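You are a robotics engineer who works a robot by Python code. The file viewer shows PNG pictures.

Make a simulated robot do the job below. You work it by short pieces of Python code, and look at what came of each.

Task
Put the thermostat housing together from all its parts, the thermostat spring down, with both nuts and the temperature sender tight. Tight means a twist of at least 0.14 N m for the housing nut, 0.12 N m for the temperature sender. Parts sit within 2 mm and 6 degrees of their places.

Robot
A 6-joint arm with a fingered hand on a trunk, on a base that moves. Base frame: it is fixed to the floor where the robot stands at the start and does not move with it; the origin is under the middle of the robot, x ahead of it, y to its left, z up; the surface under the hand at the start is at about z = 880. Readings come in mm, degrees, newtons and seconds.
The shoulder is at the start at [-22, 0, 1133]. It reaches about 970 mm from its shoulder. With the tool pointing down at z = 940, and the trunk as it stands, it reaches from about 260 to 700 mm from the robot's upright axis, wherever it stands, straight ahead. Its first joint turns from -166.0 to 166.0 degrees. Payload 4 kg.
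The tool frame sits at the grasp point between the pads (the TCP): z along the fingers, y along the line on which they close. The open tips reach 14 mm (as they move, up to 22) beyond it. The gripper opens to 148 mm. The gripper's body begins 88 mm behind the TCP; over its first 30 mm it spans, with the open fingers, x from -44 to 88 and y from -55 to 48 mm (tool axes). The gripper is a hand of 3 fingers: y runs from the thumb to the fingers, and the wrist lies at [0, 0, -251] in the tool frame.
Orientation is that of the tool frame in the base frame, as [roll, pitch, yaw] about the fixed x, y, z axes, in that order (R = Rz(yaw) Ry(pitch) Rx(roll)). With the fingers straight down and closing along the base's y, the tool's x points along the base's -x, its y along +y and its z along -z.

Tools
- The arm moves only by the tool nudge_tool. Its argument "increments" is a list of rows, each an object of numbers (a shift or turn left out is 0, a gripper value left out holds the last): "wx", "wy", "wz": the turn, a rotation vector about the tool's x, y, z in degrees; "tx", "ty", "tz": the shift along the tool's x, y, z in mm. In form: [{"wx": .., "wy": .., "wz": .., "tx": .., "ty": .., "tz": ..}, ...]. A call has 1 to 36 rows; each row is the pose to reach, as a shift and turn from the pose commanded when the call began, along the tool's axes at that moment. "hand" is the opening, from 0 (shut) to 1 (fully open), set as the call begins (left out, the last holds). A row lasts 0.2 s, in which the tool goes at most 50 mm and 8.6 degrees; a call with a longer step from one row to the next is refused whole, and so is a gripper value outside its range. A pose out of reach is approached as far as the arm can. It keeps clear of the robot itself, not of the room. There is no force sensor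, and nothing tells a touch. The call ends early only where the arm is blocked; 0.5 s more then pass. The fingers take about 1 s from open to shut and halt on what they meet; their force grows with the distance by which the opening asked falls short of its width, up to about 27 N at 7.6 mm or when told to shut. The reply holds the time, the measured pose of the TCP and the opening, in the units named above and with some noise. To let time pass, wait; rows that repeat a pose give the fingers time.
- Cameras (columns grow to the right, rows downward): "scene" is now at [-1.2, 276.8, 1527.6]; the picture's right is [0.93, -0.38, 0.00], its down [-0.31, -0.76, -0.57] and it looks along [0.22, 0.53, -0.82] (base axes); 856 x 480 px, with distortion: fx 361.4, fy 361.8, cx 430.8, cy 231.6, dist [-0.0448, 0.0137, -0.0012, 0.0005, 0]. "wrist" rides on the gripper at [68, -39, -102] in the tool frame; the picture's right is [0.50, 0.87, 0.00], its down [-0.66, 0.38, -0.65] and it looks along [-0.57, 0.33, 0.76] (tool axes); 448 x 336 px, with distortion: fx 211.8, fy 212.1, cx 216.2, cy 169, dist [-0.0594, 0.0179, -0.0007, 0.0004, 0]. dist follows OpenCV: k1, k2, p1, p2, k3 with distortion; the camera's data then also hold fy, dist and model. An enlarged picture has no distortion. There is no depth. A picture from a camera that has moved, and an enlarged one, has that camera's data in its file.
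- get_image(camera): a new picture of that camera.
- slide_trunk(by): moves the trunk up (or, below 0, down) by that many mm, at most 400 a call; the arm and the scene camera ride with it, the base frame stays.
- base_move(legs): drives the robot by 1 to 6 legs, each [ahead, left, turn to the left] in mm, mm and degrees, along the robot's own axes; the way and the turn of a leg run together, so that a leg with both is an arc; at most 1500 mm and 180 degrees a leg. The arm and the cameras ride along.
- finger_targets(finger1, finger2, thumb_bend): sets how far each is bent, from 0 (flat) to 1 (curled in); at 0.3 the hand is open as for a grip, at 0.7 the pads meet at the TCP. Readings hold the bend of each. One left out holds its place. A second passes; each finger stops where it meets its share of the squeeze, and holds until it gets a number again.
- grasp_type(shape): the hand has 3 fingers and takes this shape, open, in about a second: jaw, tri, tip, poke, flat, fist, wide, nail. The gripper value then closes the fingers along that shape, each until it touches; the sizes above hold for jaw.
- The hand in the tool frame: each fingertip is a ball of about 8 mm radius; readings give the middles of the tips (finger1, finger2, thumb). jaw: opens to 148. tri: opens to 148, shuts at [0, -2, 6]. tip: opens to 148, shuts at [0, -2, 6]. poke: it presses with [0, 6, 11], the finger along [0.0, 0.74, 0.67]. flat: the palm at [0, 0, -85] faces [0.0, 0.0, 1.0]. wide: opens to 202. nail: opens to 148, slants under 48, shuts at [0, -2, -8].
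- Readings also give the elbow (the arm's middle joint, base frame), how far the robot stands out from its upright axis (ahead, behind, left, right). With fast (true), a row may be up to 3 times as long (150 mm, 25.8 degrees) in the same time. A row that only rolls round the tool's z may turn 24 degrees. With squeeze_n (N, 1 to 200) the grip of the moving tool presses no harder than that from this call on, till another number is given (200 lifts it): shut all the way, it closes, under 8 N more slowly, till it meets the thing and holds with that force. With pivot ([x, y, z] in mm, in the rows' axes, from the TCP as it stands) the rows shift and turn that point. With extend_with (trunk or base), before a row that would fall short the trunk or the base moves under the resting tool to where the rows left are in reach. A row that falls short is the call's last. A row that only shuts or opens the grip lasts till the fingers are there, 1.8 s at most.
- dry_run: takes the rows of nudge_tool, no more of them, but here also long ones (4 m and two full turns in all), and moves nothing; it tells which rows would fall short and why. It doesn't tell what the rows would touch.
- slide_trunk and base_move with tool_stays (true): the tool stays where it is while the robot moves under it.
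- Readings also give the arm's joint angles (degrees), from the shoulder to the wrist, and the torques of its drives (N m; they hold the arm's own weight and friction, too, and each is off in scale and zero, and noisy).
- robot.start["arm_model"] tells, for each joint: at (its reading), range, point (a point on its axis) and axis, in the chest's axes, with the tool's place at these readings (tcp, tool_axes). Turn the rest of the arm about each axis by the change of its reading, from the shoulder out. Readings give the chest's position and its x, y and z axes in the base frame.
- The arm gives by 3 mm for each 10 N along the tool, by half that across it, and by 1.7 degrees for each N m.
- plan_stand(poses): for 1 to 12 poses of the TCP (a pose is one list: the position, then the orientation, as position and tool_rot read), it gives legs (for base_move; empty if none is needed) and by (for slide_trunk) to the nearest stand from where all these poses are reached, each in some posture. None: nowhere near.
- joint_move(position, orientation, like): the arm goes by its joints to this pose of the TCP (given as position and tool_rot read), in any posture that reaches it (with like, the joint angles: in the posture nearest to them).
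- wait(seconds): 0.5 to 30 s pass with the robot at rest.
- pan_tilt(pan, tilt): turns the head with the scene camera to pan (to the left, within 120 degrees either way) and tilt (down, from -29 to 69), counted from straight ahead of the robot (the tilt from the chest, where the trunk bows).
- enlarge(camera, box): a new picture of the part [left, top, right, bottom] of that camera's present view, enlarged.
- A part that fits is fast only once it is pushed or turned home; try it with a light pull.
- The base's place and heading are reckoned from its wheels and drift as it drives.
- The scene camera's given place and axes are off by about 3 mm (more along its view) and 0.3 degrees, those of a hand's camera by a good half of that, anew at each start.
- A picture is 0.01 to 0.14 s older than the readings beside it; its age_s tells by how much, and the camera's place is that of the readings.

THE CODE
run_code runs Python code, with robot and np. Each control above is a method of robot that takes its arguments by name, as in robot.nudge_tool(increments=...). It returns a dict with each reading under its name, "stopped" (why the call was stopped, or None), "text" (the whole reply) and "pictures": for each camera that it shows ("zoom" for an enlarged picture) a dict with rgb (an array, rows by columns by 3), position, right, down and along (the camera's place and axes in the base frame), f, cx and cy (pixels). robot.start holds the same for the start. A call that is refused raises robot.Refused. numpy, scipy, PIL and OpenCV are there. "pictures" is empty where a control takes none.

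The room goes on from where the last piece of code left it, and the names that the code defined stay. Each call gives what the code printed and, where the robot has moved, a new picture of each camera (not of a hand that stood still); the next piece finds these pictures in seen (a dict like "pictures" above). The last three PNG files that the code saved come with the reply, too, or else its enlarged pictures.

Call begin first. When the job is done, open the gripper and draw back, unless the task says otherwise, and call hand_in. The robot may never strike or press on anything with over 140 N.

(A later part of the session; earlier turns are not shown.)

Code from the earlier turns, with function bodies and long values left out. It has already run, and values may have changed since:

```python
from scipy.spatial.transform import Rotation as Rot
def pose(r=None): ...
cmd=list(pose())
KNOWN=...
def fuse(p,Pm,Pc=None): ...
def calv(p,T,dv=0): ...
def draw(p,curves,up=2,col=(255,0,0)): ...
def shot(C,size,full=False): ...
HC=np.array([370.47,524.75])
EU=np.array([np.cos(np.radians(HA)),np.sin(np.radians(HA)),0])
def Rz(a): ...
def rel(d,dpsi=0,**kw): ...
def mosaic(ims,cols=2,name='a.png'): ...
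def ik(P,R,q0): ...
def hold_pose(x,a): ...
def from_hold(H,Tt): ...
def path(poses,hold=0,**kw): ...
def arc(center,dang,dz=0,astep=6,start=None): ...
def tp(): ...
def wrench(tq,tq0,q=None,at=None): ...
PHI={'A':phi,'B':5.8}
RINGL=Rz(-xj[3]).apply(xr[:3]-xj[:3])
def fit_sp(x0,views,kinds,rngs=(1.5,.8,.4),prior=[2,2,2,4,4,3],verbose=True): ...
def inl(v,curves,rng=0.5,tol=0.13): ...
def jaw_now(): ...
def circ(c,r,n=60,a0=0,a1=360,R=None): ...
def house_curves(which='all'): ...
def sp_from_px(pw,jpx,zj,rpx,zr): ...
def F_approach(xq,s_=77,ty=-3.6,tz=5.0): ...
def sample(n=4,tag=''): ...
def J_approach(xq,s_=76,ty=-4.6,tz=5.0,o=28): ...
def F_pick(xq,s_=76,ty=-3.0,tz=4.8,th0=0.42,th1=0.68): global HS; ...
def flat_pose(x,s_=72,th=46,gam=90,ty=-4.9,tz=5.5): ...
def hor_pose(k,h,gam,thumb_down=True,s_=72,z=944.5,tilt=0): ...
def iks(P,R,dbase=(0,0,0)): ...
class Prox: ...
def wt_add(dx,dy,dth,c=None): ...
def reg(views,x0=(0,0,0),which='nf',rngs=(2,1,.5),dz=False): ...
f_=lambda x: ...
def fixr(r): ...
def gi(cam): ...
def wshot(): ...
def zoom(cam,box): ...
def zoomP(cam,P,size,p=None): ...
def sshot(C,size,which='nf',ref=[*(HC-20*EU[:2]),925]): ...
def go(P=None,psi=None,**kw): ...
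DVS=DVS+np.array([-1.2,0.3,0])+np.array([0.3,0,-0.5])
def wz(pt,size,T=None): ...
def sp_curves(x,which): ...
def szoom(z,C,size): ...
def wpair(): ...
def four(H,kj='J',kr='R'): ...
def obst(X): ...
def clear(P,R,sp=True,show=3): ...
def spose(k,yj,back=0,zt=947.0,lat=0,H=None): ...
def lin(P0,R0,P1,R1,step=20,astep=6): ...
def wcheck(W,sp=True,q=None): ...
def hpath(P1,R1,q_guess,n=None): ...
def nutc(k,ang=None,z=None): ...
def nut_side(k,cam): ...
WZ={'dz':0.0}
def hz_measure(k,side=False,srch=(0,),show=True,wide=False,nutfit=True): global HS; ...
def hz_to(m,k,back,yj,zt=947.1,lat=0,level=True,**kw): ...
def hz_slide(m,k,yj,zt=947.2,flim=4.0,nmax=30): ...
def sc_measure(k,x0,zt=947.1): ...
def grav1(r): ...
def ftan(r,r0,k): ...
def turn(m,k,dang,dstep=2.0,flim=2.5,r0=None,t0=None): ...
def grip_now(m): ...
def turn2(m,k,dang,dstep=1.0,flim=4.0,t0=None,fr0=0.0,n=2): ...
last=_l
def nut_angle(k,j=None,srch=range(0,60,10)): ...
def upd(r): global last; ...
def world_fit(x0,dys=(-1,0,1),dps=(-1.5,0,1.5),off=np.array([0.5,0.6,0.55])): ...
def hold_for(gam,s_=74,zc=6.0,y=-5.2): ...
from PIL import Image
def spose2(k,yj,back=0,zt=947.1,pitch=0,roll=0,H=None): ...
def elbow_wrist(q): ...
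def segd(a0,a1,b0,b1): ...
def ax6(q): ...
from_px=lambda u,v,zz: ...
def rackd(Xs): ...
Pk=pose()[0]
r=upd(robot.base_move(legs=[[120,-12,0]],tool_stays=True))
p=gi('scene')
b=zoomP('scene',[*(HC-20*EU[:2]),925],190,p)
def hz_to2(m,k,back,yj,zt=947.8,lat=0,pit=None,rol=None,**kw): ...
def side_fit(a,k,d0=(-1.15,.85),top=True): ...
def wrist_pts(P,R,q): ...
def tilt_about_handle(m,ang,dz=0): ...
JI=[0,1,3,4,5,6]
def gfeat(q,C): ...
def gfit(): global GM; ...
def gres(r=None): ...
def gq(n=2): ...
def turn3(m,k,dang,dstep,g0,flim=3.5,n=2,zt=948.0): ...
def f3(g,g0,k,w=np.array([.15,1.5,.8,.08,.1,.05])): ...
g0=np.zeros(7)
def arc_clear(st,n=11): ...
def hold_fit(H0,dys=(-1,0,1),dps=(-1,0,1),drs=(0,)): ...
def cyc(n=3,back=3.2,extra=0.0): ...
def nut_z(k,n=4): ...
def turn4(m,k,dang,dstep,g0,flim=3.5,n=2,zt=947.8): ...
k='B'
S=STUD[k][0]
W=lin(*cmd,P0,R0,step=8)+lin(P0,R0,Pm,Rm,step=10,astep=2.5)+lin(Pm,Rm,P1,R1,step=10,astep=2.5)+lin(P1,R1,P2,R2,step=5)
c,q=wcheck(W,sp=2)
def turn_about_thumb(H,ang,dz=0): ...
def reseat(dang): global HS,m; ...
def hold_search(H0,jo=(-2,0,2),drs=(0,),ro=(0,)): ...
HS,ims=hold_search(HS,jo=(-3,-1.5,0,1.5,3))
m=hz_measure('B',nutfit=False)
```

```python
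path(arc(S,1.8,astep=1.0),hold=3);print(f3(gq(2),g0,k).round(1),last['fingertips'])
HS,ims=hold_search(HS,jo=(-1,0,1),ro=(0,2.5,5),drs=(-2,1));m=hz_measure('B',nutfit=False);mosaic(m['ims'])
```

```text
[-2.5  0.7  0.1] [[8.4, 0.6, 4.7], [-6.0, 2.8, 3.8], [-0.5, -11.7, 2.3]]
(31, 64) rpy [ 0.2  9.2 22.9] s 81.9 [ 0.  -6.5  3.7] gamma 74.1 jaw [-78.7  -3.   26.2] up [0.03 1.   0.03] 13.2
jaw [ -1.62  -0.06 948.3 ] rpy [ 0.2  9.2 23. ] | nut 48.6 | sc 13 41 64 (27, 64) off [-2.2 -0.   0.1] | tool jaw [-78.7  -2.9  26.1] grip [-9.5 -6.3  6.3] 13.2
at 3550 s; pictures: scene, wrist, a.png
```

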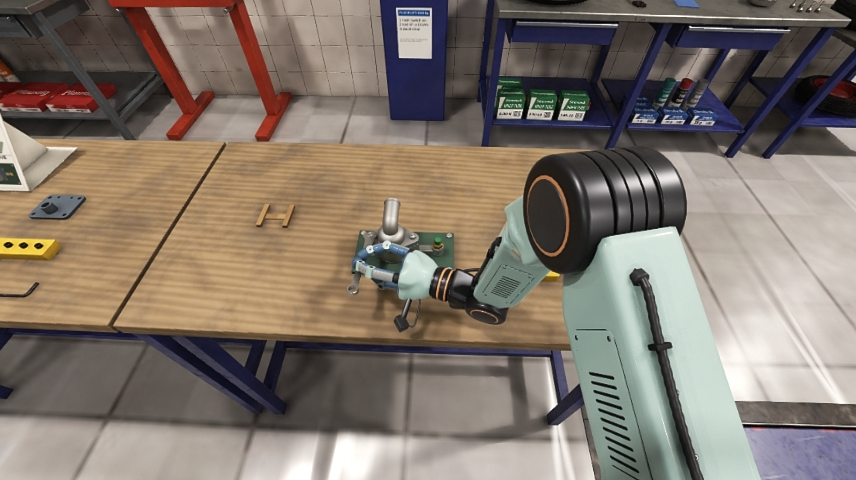

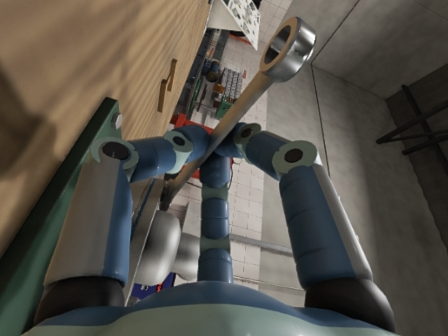

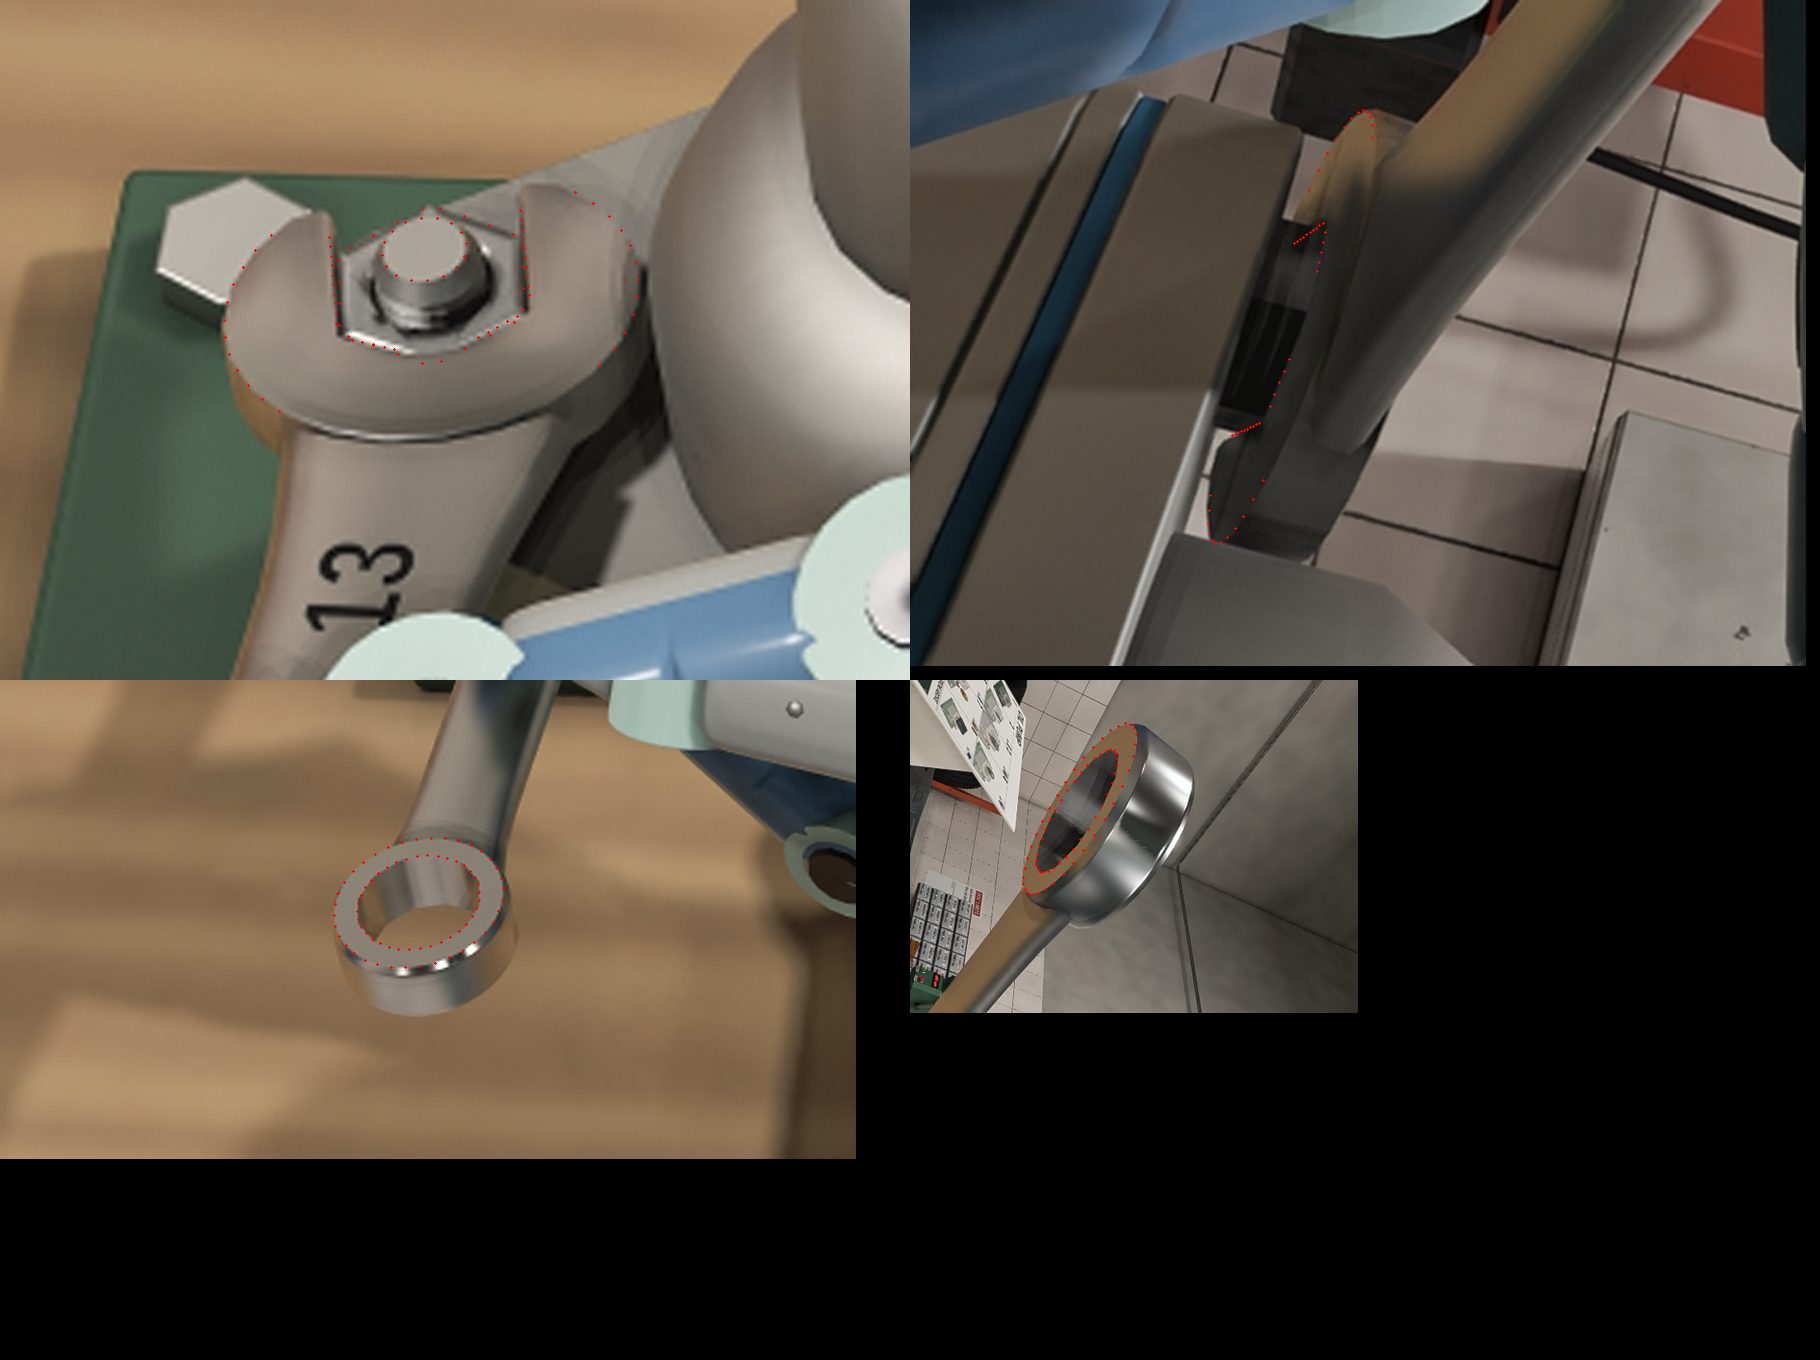

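```python
path(arc(S,-2.0,astep=1.0),hold=1)
rel([0,0,-1.5],hold=5,quiet=True,hand=0.0,squeeze_n=14)
path(arc(S,-1.5,astep=1.0),hold=2)
gu=gq(4);print(f3(gu,g0,k).round(1),last['fingertips'],last['opening'])
HS,ims=hold_search(HS,jo=(-1.5,0,1.5),ro=(-2,0,2),drs=(-2,1));m=hz_measure('B',nutfit=True);mosaic(m['ims'])
```

```text
[-1.1  0.8 -0.1] [[6.9, 1.1, 4.1], [-4.3, -0.6, 2.3], [0.3, -13.5, 3.9]] 11.1
(30, 23) rpy [ 2.2  8.3 18.7] s 81.2 [ 0.  -6.1  5.3] gamma 74.9 jaw [-78.3  -2.3  26.3] up [ 0.03  1.   -0.01] 11.1
jaw [ -1.05  -0.11 947.4 ] rpy [ 2.2  8.4 18.8] | nut 47.4 | sc 19 39 17 (30, 20) off [-1.2 -0.4  0.1] | tool jaw [-78.3  -2.3  26.3] grip [-8.8 -5.9  7.7] 11.1
at 3553 s; pictures: scene, wrist, a.png
```

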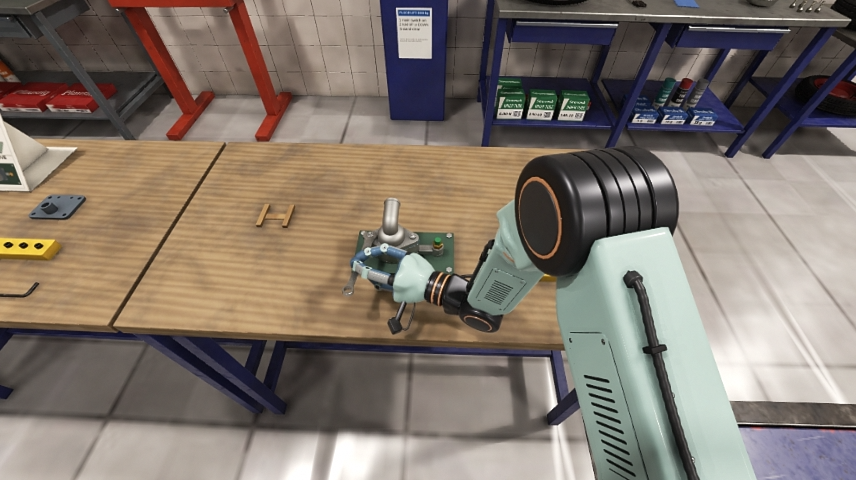

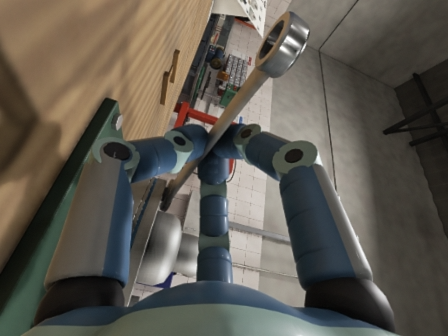

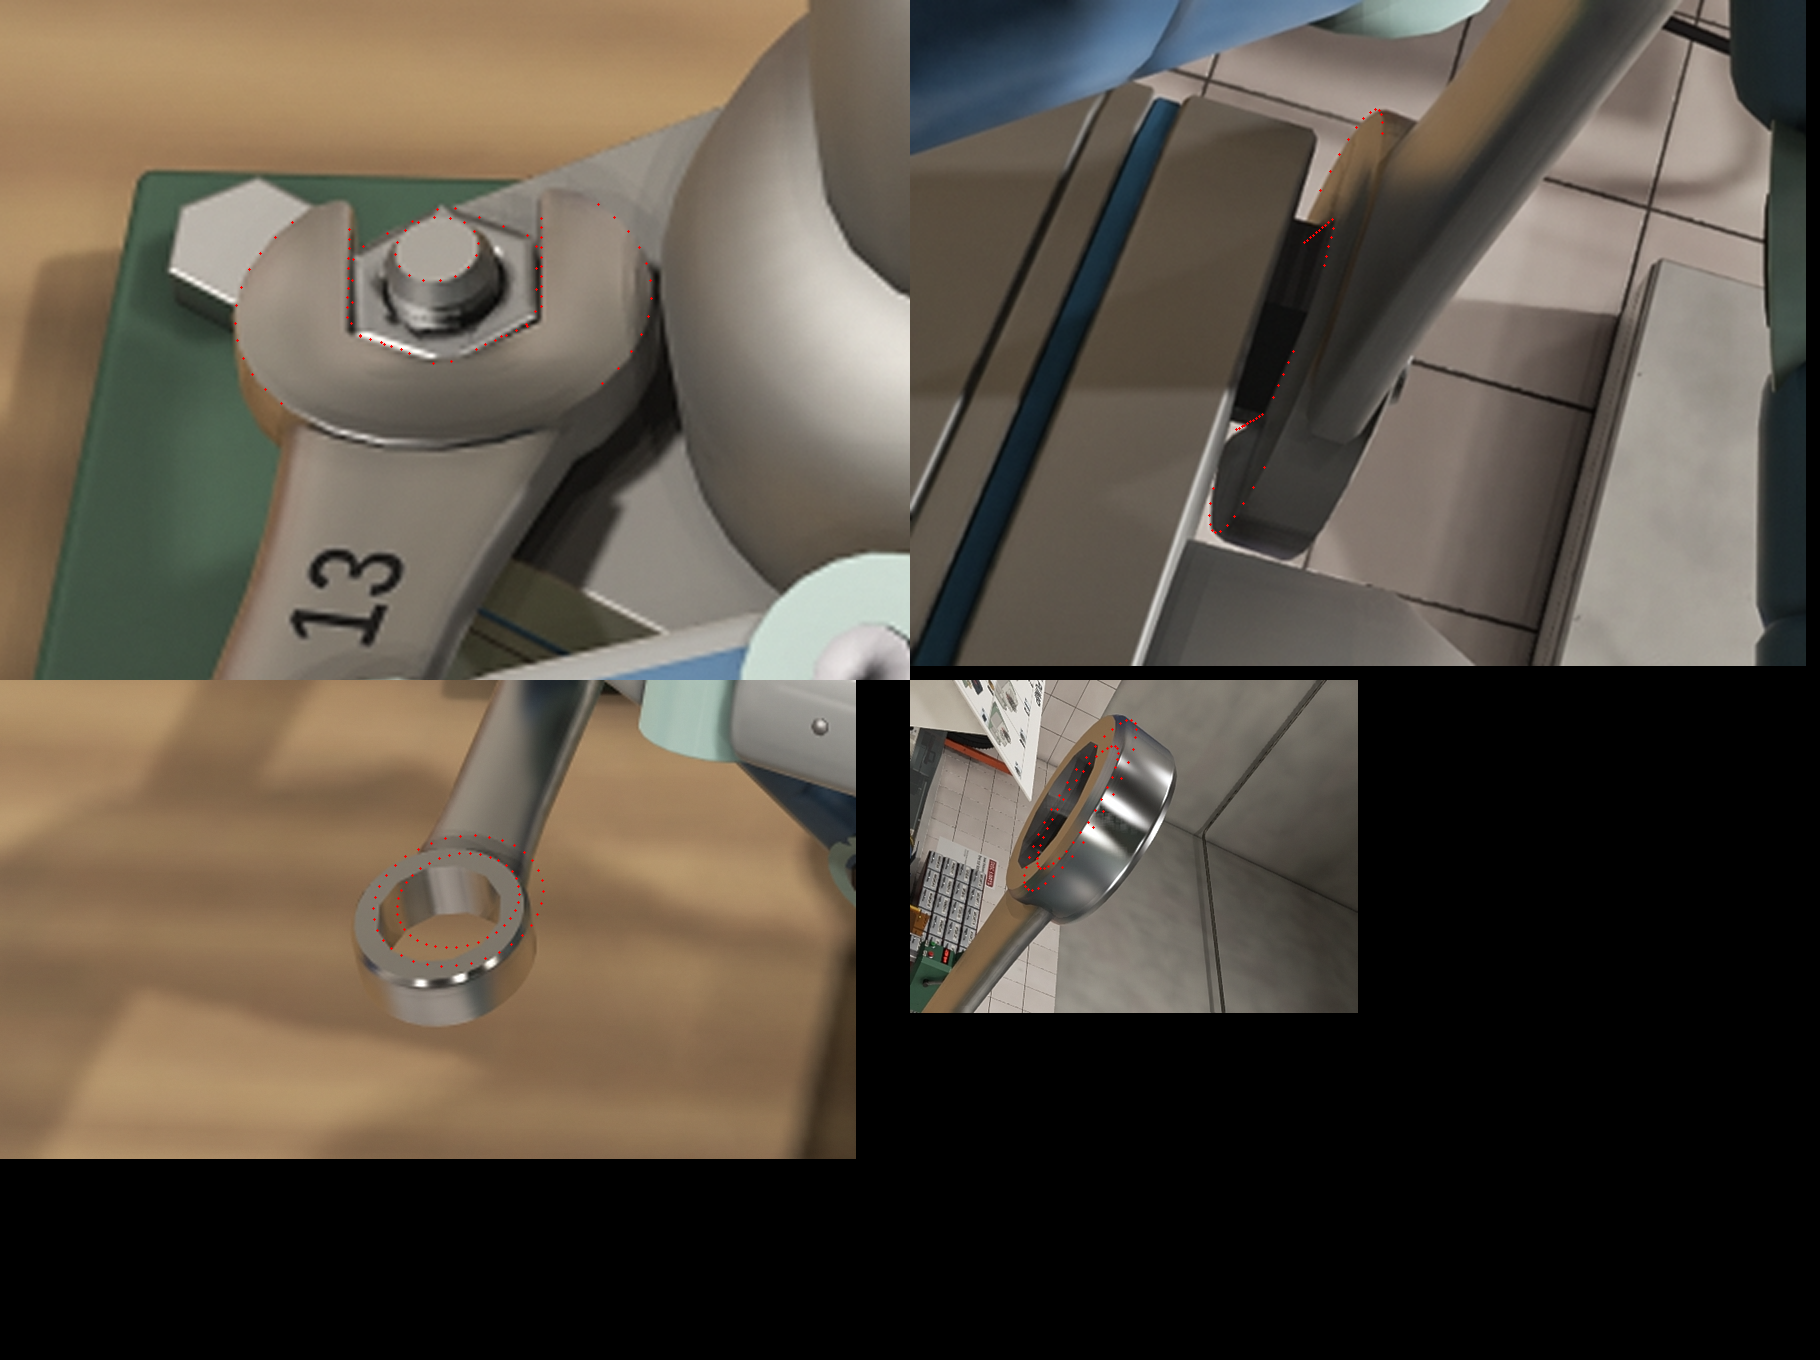

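```python
def hold_search2(H0,off=(-2.5,0,2.5)):
    best=None
    a=shot(from_hold(H0,cmd)[:3],48);x0=from_hold(H0,a['T']);R0_=Rot.from_rotvec(x0[3:],degrees=True);b=calv(zoomP('wrist',x0[:3]+R0_.apply(RINGL),48,a['full']),a['T']);Rh=R0_*Rz(-15.4)
    for ry in off:
      for rz in off:
        for dr in (-2,2):
            D=Rh*Rot.from_euler('xyz',[dr,np.degrees(rz/150),-np.degrees(ry/150)],degrees=True)*Rh.inv();x1=np.r_[x0[:3],(D*R0_).as_rotvec(degrees=True)]
            xw=fit_sp(x1,[a,b],'JR',rngs=(1.4,.7,.4),prior=[1,1,1,3,3,3],verbose=False);nw=(inl(a,sp_curves(xw,'J')),inl(b,sp_curves(xw,'R'),.6,.2))
            if best is None or sum(nw)>sum(best[0]): best=(nw,xw)
    xw=best[1];H=hold_pose(xw,a);e=H[1].apply(Rz(-15.4).apply([-1,0,0]));C0=H[0]+H[1].apply([0,0,-1.5]);s_=-C0[0]/e[0]
    print(best[0],'rpy',Rot.from_rotvec(xw[3:],degrees=True).as_euler('xyz',degrees=True).round(1),'s',round(s_,1),(C0+e*s_).round(1),'jaw',H[0].round(1),'up',H[1].apply([0,0,1]).round(3),last['opening'])
    return H
HS=hold_search2(HS);m=hz_measure('B',nutfit=False);gu=gq(4);print(gu[JI].round(2),last['opening'])
PB0=PHI['B']
m=turn4(m,'B',7.5,1.5,gu,flim=3.2,n=2);mosaic(m['ims'])
```

```text
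(29, 61) rpy [ 2.1  7.3 19.3] s 81.8 [ 0.  -7.6  4.6] jaw [-78.6  -2.3  26.6] up [ 0.04  1.   -0.02] 11.1
jaw [ -0.88  -0.13 947.43] rpy [ 2.1  7.3 19.5] | nut 48.6 | sc 13 40 53 (23, 63) off [-1.3 -0.5  0.1] | tool jaw [-78.6  -2.2  26.5] grip [-9.4 -7.1  7.2] 11.1
[ 0.24  0.32  0.34 -0.09  0.03  0.02] 11.1
 1.5 F [ 0.7 -0.1  0.2] [-0.27 -0.26  0.02 -0.01 -0.05 -0.02] jaw [ -0.4   0.  946.9] [ 1.   7.6 18.4] 44 (27, 67) in hand [-78.4  -2.3  27. ] [-0.7 -7.6  4.5] 11.1
 3.0 F [ 2.2 -0.1  0.2] [-1.    0.04 -0.31 -0.13 -0.1   0.03] jaw [ -0.6   0.  947.1] [ 0.2  7.8 17.2] 39 (27, 68) in hand [-78.3  -2.2  27.3] [-0.8 -7.5  4.5] 11.0
 4.5 F [ 3.5 -0.6  0.2] [-1.44 -0.41 -0.39 -0.13 -0.11 -0.  ] jaw [ -0.5   0.1 947. ] [ 0.1  7.7 16.4] 42 (25, 68) in hand [-78.   -2.   28.3] [-0.8 -7.5  4.4] 11.0
 6.0 F [ 5.1 -1.5 -0.2] [-1.65 -0.34 -1.05 -0.04 -0.03  0.01] jaw [ -0.6   0.  947.2] [-0.   7.6 15.2] 43 (25, 64) in hand [-77.9  -1.7  28.3] [-0.8 -7.5  4.2] 11.0
load
at 3558 s; pictures: scene, wrist, a.png
```

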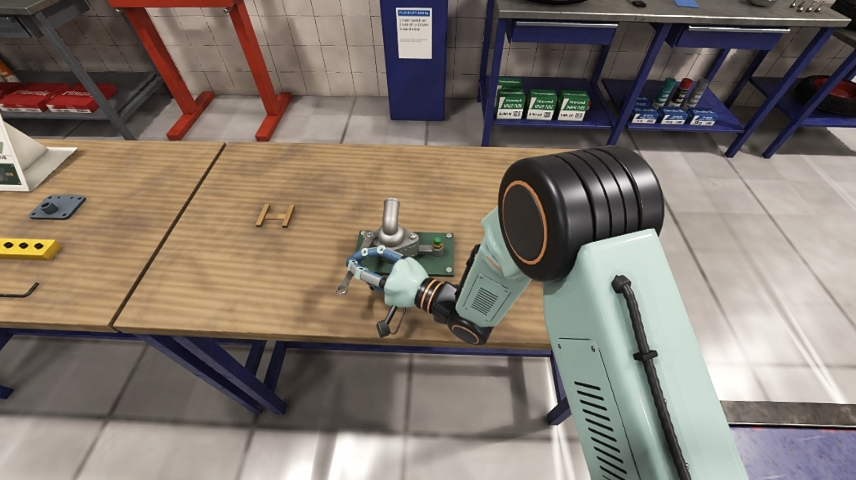

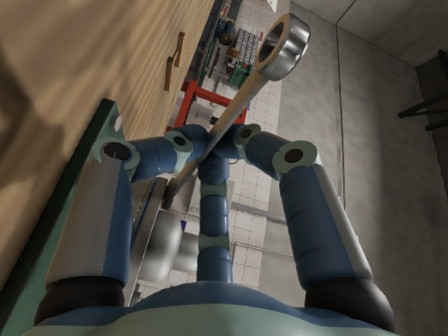

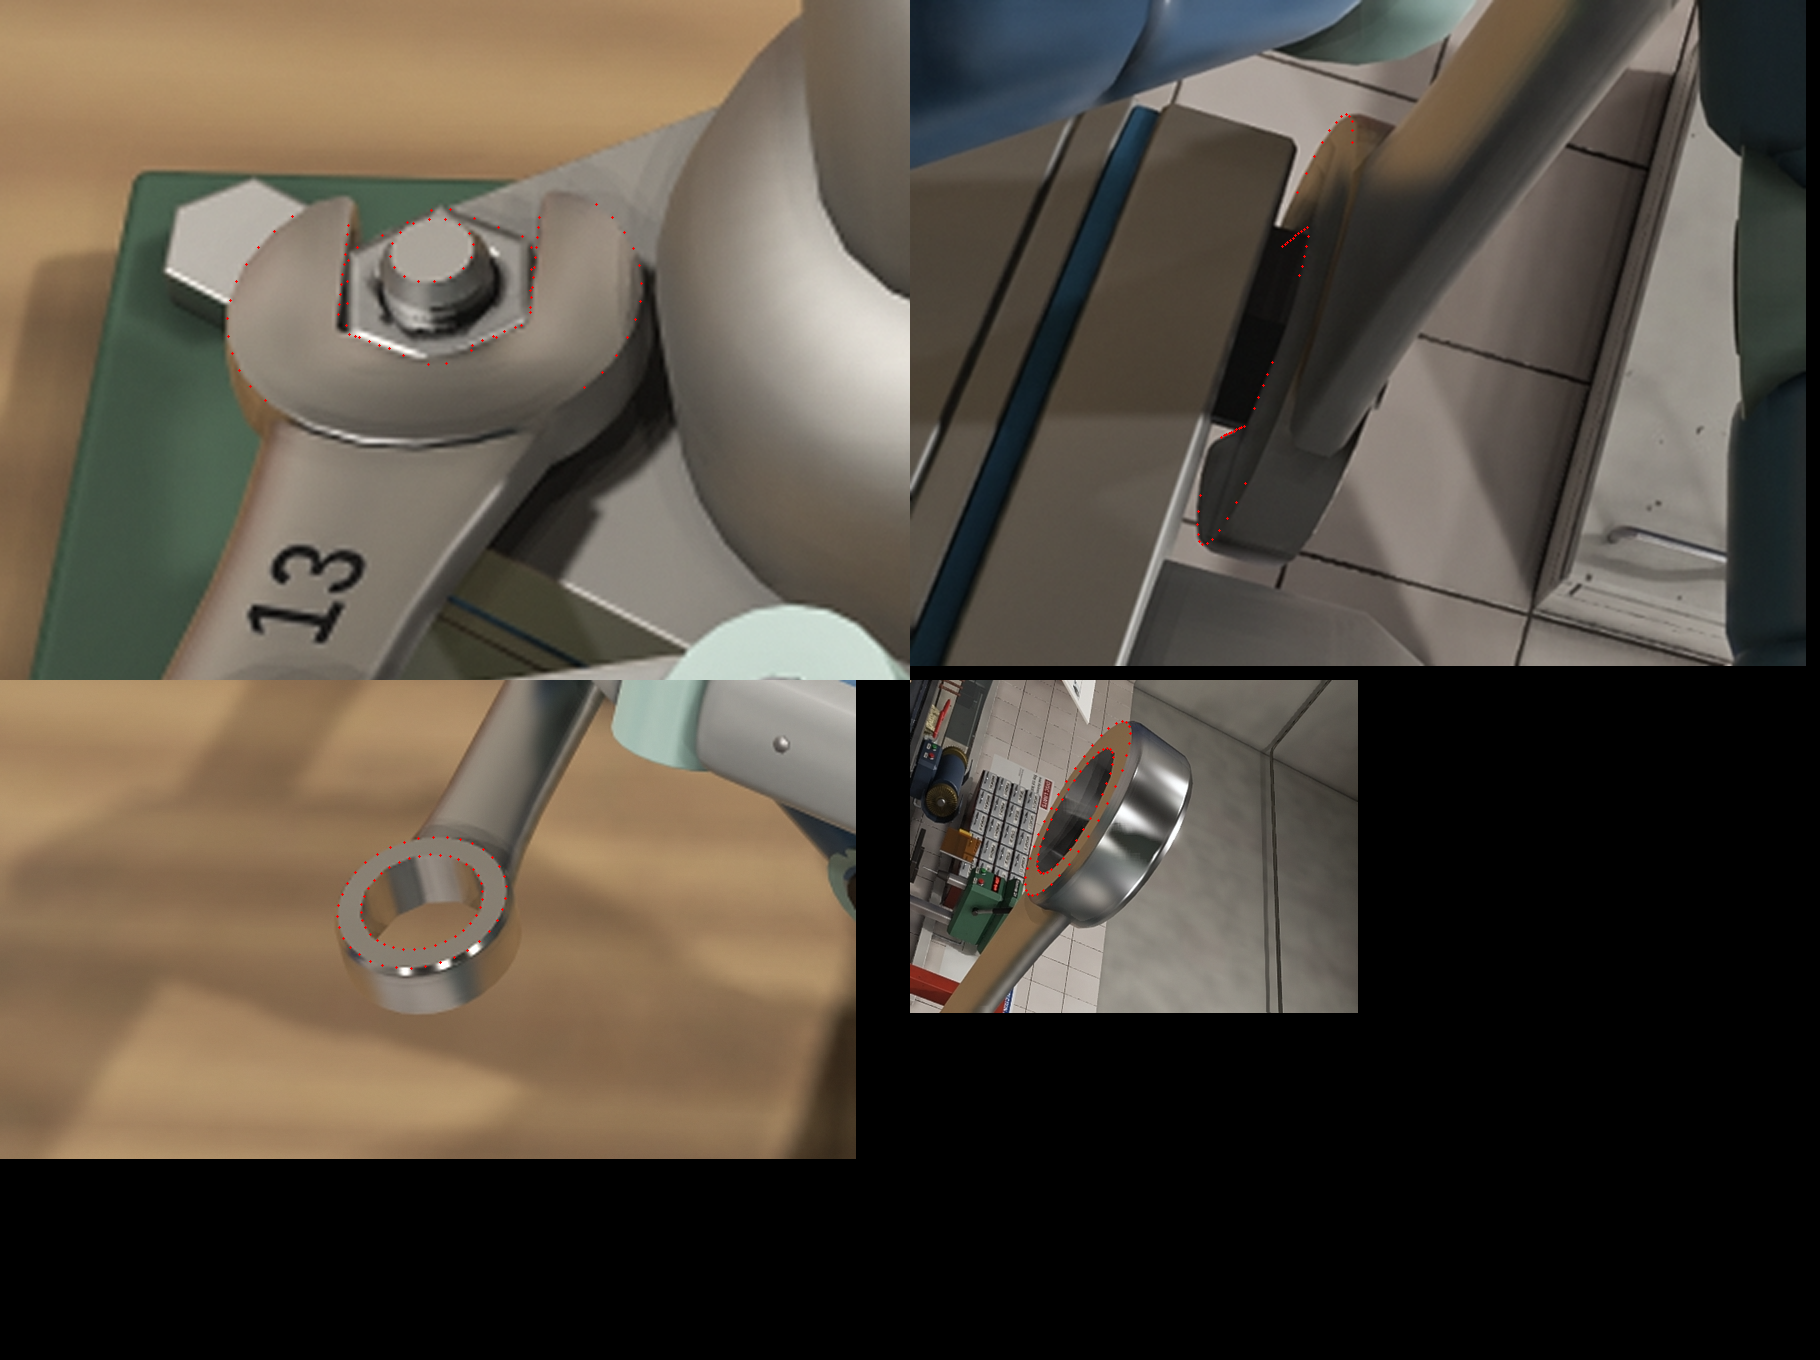

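```python
gl=gq(2)
path(arc(S,4.3,astep=1.5),hold=2);gu2=gq(3);print('loaded-unloaded',f3(gl,gu2,k).round(2),'vs model',f3(gl,g0,k).round(2),f3(gu2,g0,k).round(2))
HS=hold_search2(HS,off=(-1.5,0,1.5));m=hz_measure('B',nutfit=False);yj=18.2
for d,lat in ((1.5,0),(2,0),(2,0),(2,0),(3,0),(3,0),(3,0.2),(4,1),(5,2)):
    rel(Rz(yj).apply([-d,lat,0.2]),quiet=True,hold=2,step=1.5);F=wrench(gq(1),gu2);print(d,F.round(1),last['opening'])
    if np.linalg.norm(F[:2])>4: break
aB,imB=nut_angle('B');PHI['B']=aB
HS=hold_search2(HS,off=(-1.5,0,1.5))
m=hz_measure('B',wide=True);mosaic(m['ims'])
```

```text
loaded-unloaded [ 3.36 -0.8  -0.15] vs model [ 2.82 -0.35 -0.16] [-0.54  0.45 -0.01]
(25, 67) rpy [ 0.7  7.9 17.6] s 81.8 [ 0.  -7.5  4.5] jaw [-78.6  -2.5  26.5] up [0.05 1.   0.01] 11.0
jaw [ -0.43   0.04 946.9 ] rpy [ 0.7  7.9 17.7] | nut 47.4 | sc 13 44 59 (26, 67) off [-1.5  0.1  0.2] | tool jaw [-78.6  -2.5  26.4] grip [-9.4 -7.1  7. ] 11.0
1.5 [-0.7 -0.3  0.1] 11.0
2 [-0.8 -0.4  0.1] 11.0
2 [-0.5 -0.1  0.3] 10.9
2 [-0.1  0.3  0.1] 10.9
3 [ 0.3 -0.   0.1] 10.9
3 [ 0.1 -0.1  0.1] 10.9
3 [0.2 0.  0.1] 10.9
4 [0.5 0.2 0.1] 10.9
5 [ 0.5  0.1 -0. ] 10.9
nut B [(np.float64(27.5), np.float64(48.4)), (np.float64(27.5), np.float64(48.3)), (np.float64(27.5), np.float64(48.4)), (np.float64(27.5), np.float64(48.3)), (np.float64(27.5), np.float64(47.8))]
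(9, 61) rpy [ 1.4  8.6 17.6] s 82.1 [ 0.  -6.7  3.8] jaw [-79.1  -2.9  25.8] up [0.03 1.   0.  ] 10.9
jaw [-26.85   3.99 948.38] rpy [ 1.1  8.8 18.7] | nut 48.1 | sc 27 42 59 (8, 63) off [-2.6  1.6  1.4] | tool jaw [-79.3  -3.1  25.1] grip [-9.9 -6.5  6.3] 10.9
at 3569 s; pictures: scene, wrist, a.png
```

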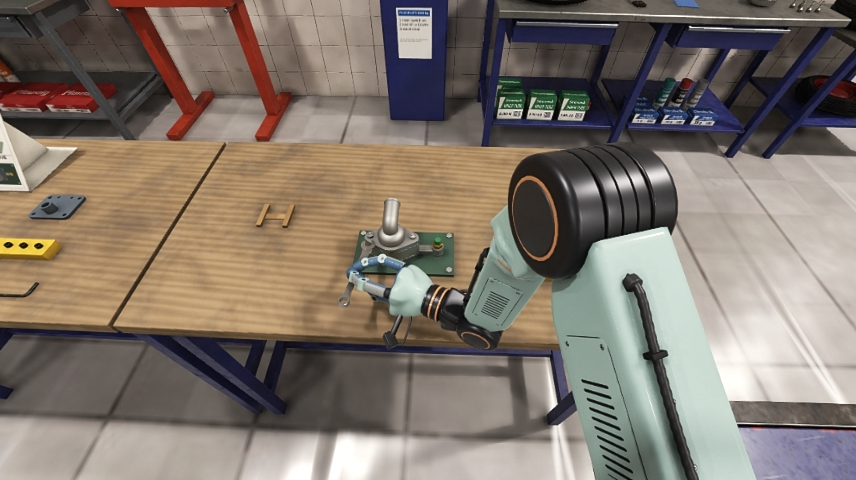

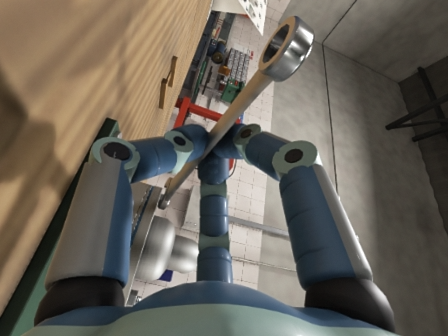

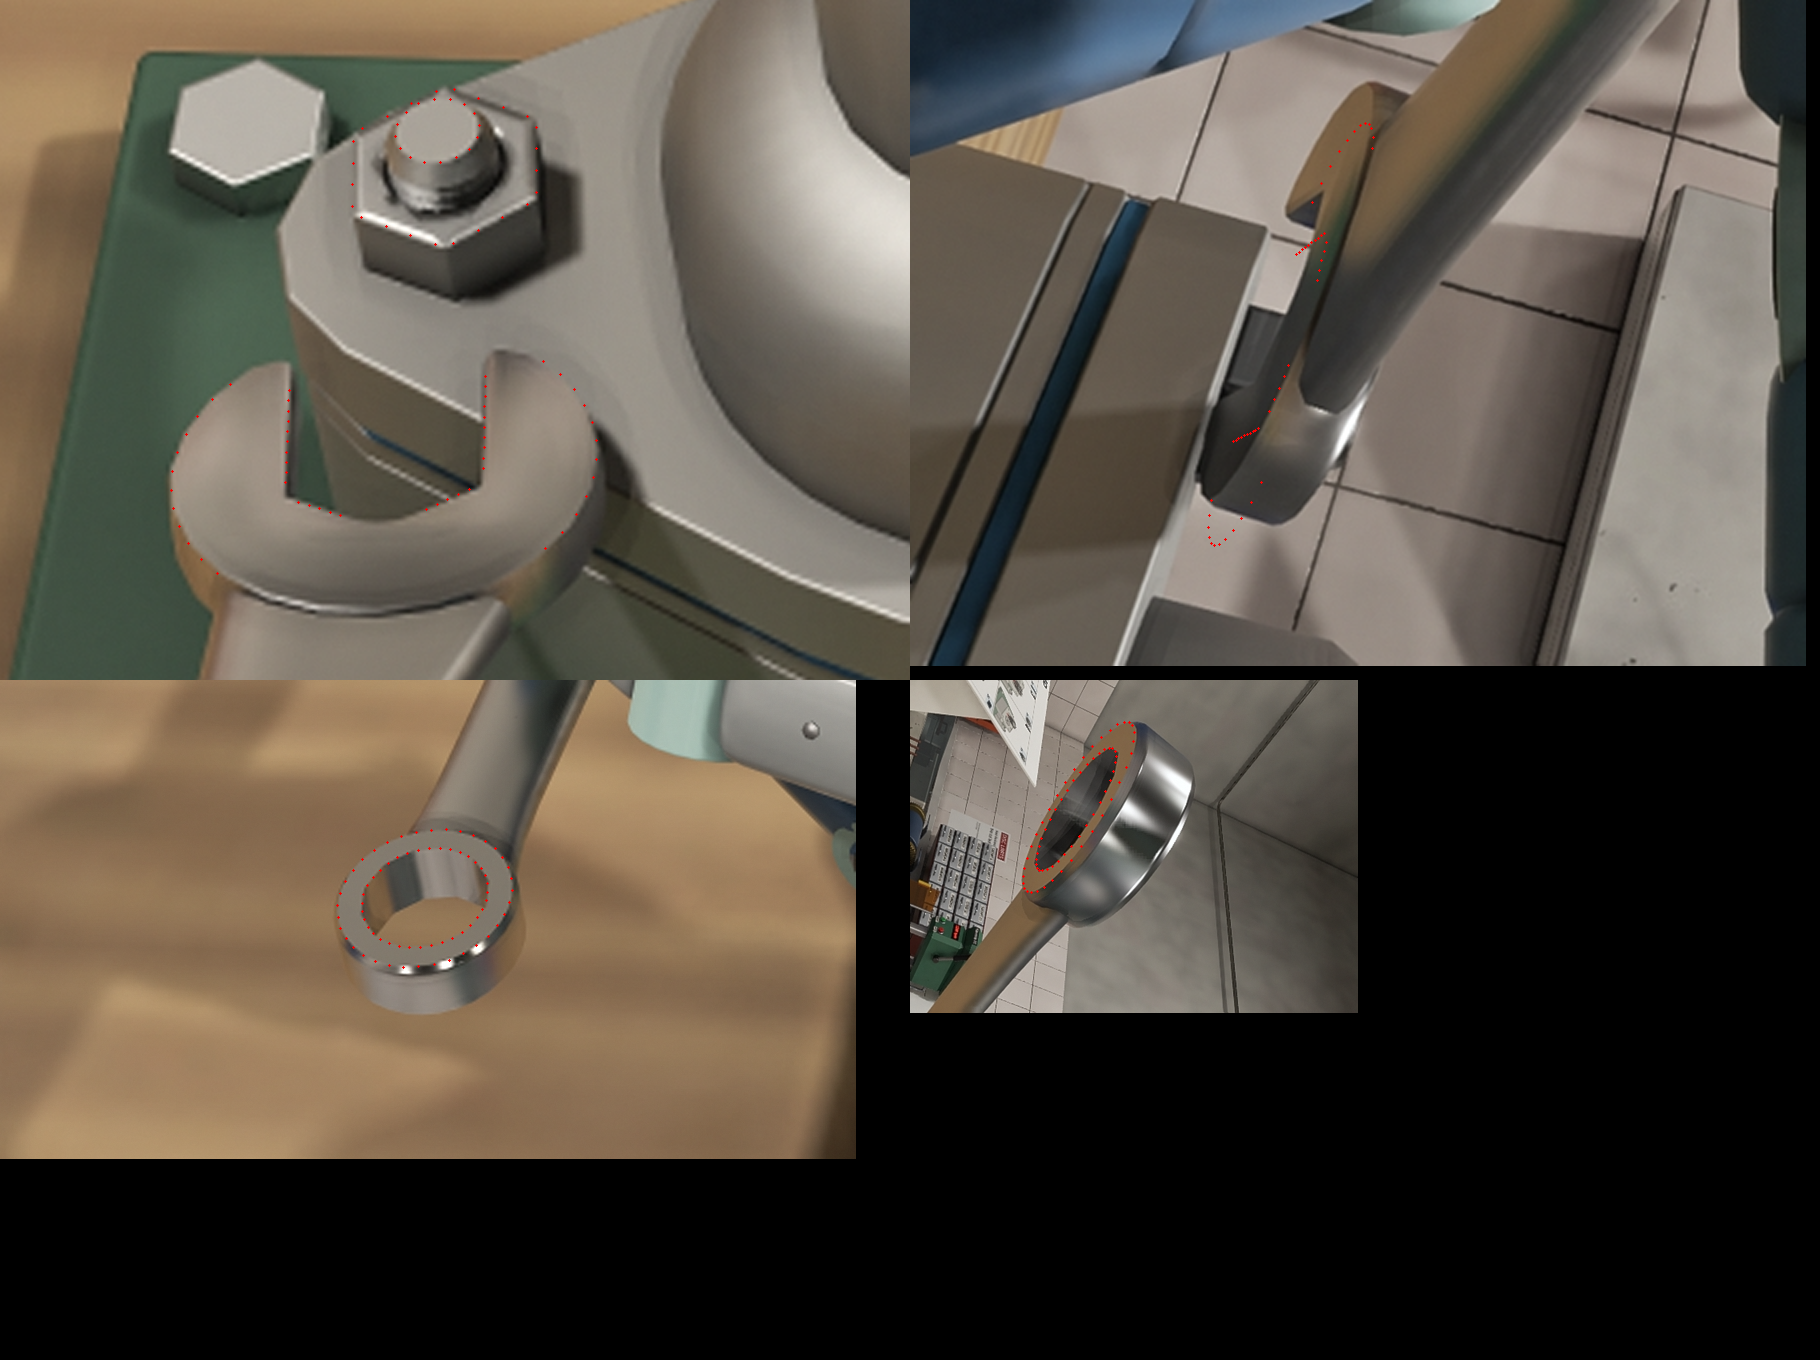

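```python
HS=hold_search(HS,jo=(-3,-1.5,0,1.5,3))[0]
J0=np.array([696.3,514.7]);YJ0=29.8
def lay_pose(theta,dz=0,H=None,J=J0,yj=YJ0,zb=880.5):
    """spanner rolled by theta about its handle (far edge down), head and ring both on the bench"""
    H=H or HS;t=np.radians(theta);hh=14.6*np.sin(t)+2.9*np.cos(t);hr=10.3*np.sin(t)+2.7*np.cos(t);pit=-np.degrees(np.arcsin((hh-hr)/150.4))
    Rs=Rz(yj-15.4)*Rot.from_euler('y',pit,degrees=True)*Rot.from_euler('x',-theta,degrees=True)*Rz(15.4);n=Rz(yj-15.4).apply([0,1,0])
    C=np.r_[J,zb+hh+dz]+n*12.5*(1-np.cos(t));R=Rs*H[1].inv();return C-Rs.apply([0,0,-2.3])-R.apply(H[0]),R
Pl,Rl_=lay_pose(63);print(Pl,Rl_.apply([0,0,1]),Rl_.apply([0,1,0]),Pl+Rl_.apply([0,0,-251]),clear(Pl,Rl_,False))
Pw,Rw_=np.array([262,440,975.]),Rz(10)*cmd[1]
for d in ([0,0],[75,130],[60,200],[45,300],[90,60]):
    d=np.r_[d,0.];q=np.array(last['joint angles'],float);Q=[];bad=0
    P3,R3=np.array([450,395,960.]),lay_pose(45)[1]
    for Pq,Rq in lin(Pw,Rw_,P3,R3,step=20,astep=5)+lin(P3,R3,Pl,Rl_,step=20,astep=5):
        q,cst=ik(Pq-d,Rq,q);Q.append(q);bad+=cst>1e-3
    Q=np.array(Q);print(d,'bad',bad,Q[0].round(),Q[-1].round(),'min',Q.min(0).round(),'max',Q.max(0).round())
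```

```text
(41, 64) rpy [ 1.9  9.  18.6] s 81.8 [ 0.  -7.5  4.5] gamma 73.5 jaw [-78.4  -4.3  27.7] up [0.02 1.   0.  ] 10.9
[612.8  505.89 900.3 ] [ 0.19  0.5  -0.85] [-0.21  0.86  0.46] [ 565.84  380.18 1112.41] [(0.9, 'thumb', 'bench'), (5.4, 'f1', 'bench'), (8.6, 'f2', 'bench')]
[0. 0. 0.] bad 3 [ -9.  45.   0. 117. -80. -80.  19.] [ -20.   80.    0.   12. -155.  -58.   92.] min [ -20.   41.    0.   12. -155.  -80.   19.] max [ -8.  80.   0. 117. -80. -47.  92.]
[ 75. 130.   0.] bad 0 [ 10.  42.   0. 131. -97. -84.   8.] [ -12.   55.    0.   63. -141.  -44.   66.] min [ -12.   33.    0.   63. -141.  -84.    8.] max [ 10.  55.   0. 131. -97. -43.  66.]
[ 60. 200.   0.] bad 0 [  20.   44.    0.  125. -107.  -87.   12.] [  -5.   55.    0.   62. -141.  -48.   61.] min [  -5.   36.    0.   62. -141.  -87.   12.] max [  20.   55.    0.  125. -107.  -48.   61.]
[ 45. 300.   0.] bad 0 [  31.   47.    0.  114. -118.  -93.   18.] [   3.   58.    0.   57. -141.  -55.   55.] min [   3.   41.    0.   57. -141.  -93.   18.] max [  31.   58.    0.  114. -118.  -55.   55.]
[90. 60.  0.] bad 0 [ -1.  42.   0. 134. -85. -83.   5.] [ -18.   55.    0.   62. -144.  -41.   73.] min [ -18.   32.    0.   62. -144.  -83.    5.] max [ -1.  55.   0. 134. -85. -39.  73.]
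at 3569 s; pictures: 8326_zoom.png, 8327_zoom.png
```

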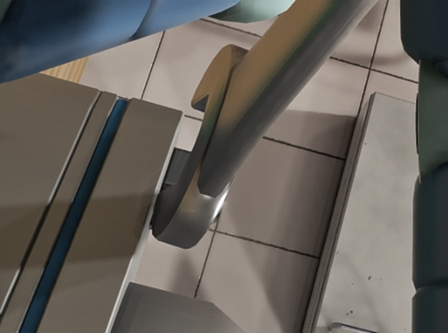

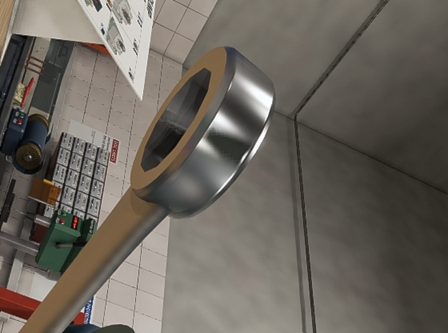

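```python
P0,R0=cmd[0]+Rz(18).apply([-14,0,0])+[0,0,24],cmd[1];Pw=np.array([250,440,992.])
W=lin(*cmd,P0,R0,step=8)+lin(P0,R0,Pw,Rw_,step=12,astep=3);c,q=wcheck(W[2:]);assert c>5
path(W,hold=1);Pk=pose()[0];print(clear(*cmd))
r=upd(robot.base_move(legs=[[60,130,0]],tool_stays=True));print(r['stopped'],r['robot x, y, heading'],pose()[0]-Pk,r['tool_rot'],r['joint angles'],r['opening'],[l for l in r['text'].split('\n') if l.split(':')[0] not in KNOWN])
upd(robot.nudge_tool(increments=[dict(tz=0)]));cmd[0],cmd[1]=pose()
upd(robot.pan_tilt(pan=-3,tilt=48))
p=gi('scene');b=zoomP('scene',[*(HC-20*EU[:2]),925],190,p);b['position']=b['position']+DVS
Image.fromarray(draw(b,house_curves('nf'),up=2)).save('/tmp/a.png')
```

```text
worst (2.1, 'sp0', 'dome', [246.0, 508.0, 991.0]) q min [-29.  43.   0. 123. -77. -84.  12.] max [-10.  45.   0. 124. -48. -81.  16.] min TCP x 243.0
Traceback (most recent call last):
  File "code406", line 2, in <module>
    W=lin(*cmd,P0,R0,step=8)+lin(P0,R0,Pw,Rw_,step=12,astep=3);c,q=wcheck(W[2:]);assert c>5
                                                                                        ^^^
AssertionError
at 3569 s; pictures: none, as the robot has not moved
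```

```python
P0,R0=cmd[0]+Rz(18).apply([-22,0,0])+[0,0,30],cmd[1];Pm=np.array([232,500,1008.]);Pw=np.array([250,430,1000.])
W=lin(*cmd,P0,R0,step=8)+lin(P0,R0,Pm,R0,step=12)+lin(Pm,R0,Pw,Rw_,step=12,astep=3);c,q=wcheck(W[2:]);assert c>8
path(W,hold=1);Pk=pose()[0];print(clear(*cmd));assert clear(*cmd)[0][0]>22
r=upd(robot.base_move(legs=[[60,130,0]],tool_stays=True));print(r['stopped'],r['robot x, y, heading'],pose()[0]-Pk,r['tool_rot'],r['joint angles'],r['opening'],[l for l in r['text'].split('\n') if l.split(':')[0] not in KNOWN])
upd(robot.nudge_tool(increments=[dict(tz=0)]));cmd[0],cmd[1]=pose()
upd(robot.pan_tilt(pan=-3,tilt=48))
p=gi('scene');b=zoomP('scene',[*(HC-20*EU[:2]),925],190,p);b['position']=b['position']+DVS
Image.fromarray(draw(b,house_curves('nf'),up=2)).save('/tmp/a.png')
```

```text
worst (15.9, 'sp0', 'dome', [244.0, 553.0, 984.0]) q min [-29.  40.   0. 123. -78. -85.  11.] max [ -9.  45.   0. 131. -48. -81.  17.] min TCP x 232.0
[(41.9, 'sp0', 'dome'), (42.4, 'sp0', 'house'), (51.1, 'sp0', 'tube')]
None [-67.8, 257.5, 1.3] [-3.2  -0.05 -0.9 ] [93.2, -10.0, 176.5] [11.6, 40.2, 0.0, 133.8, -98.0, -88.1, 8.8] 10.9 []
at 3578 s; pictures: scene, wrist, a.png
```

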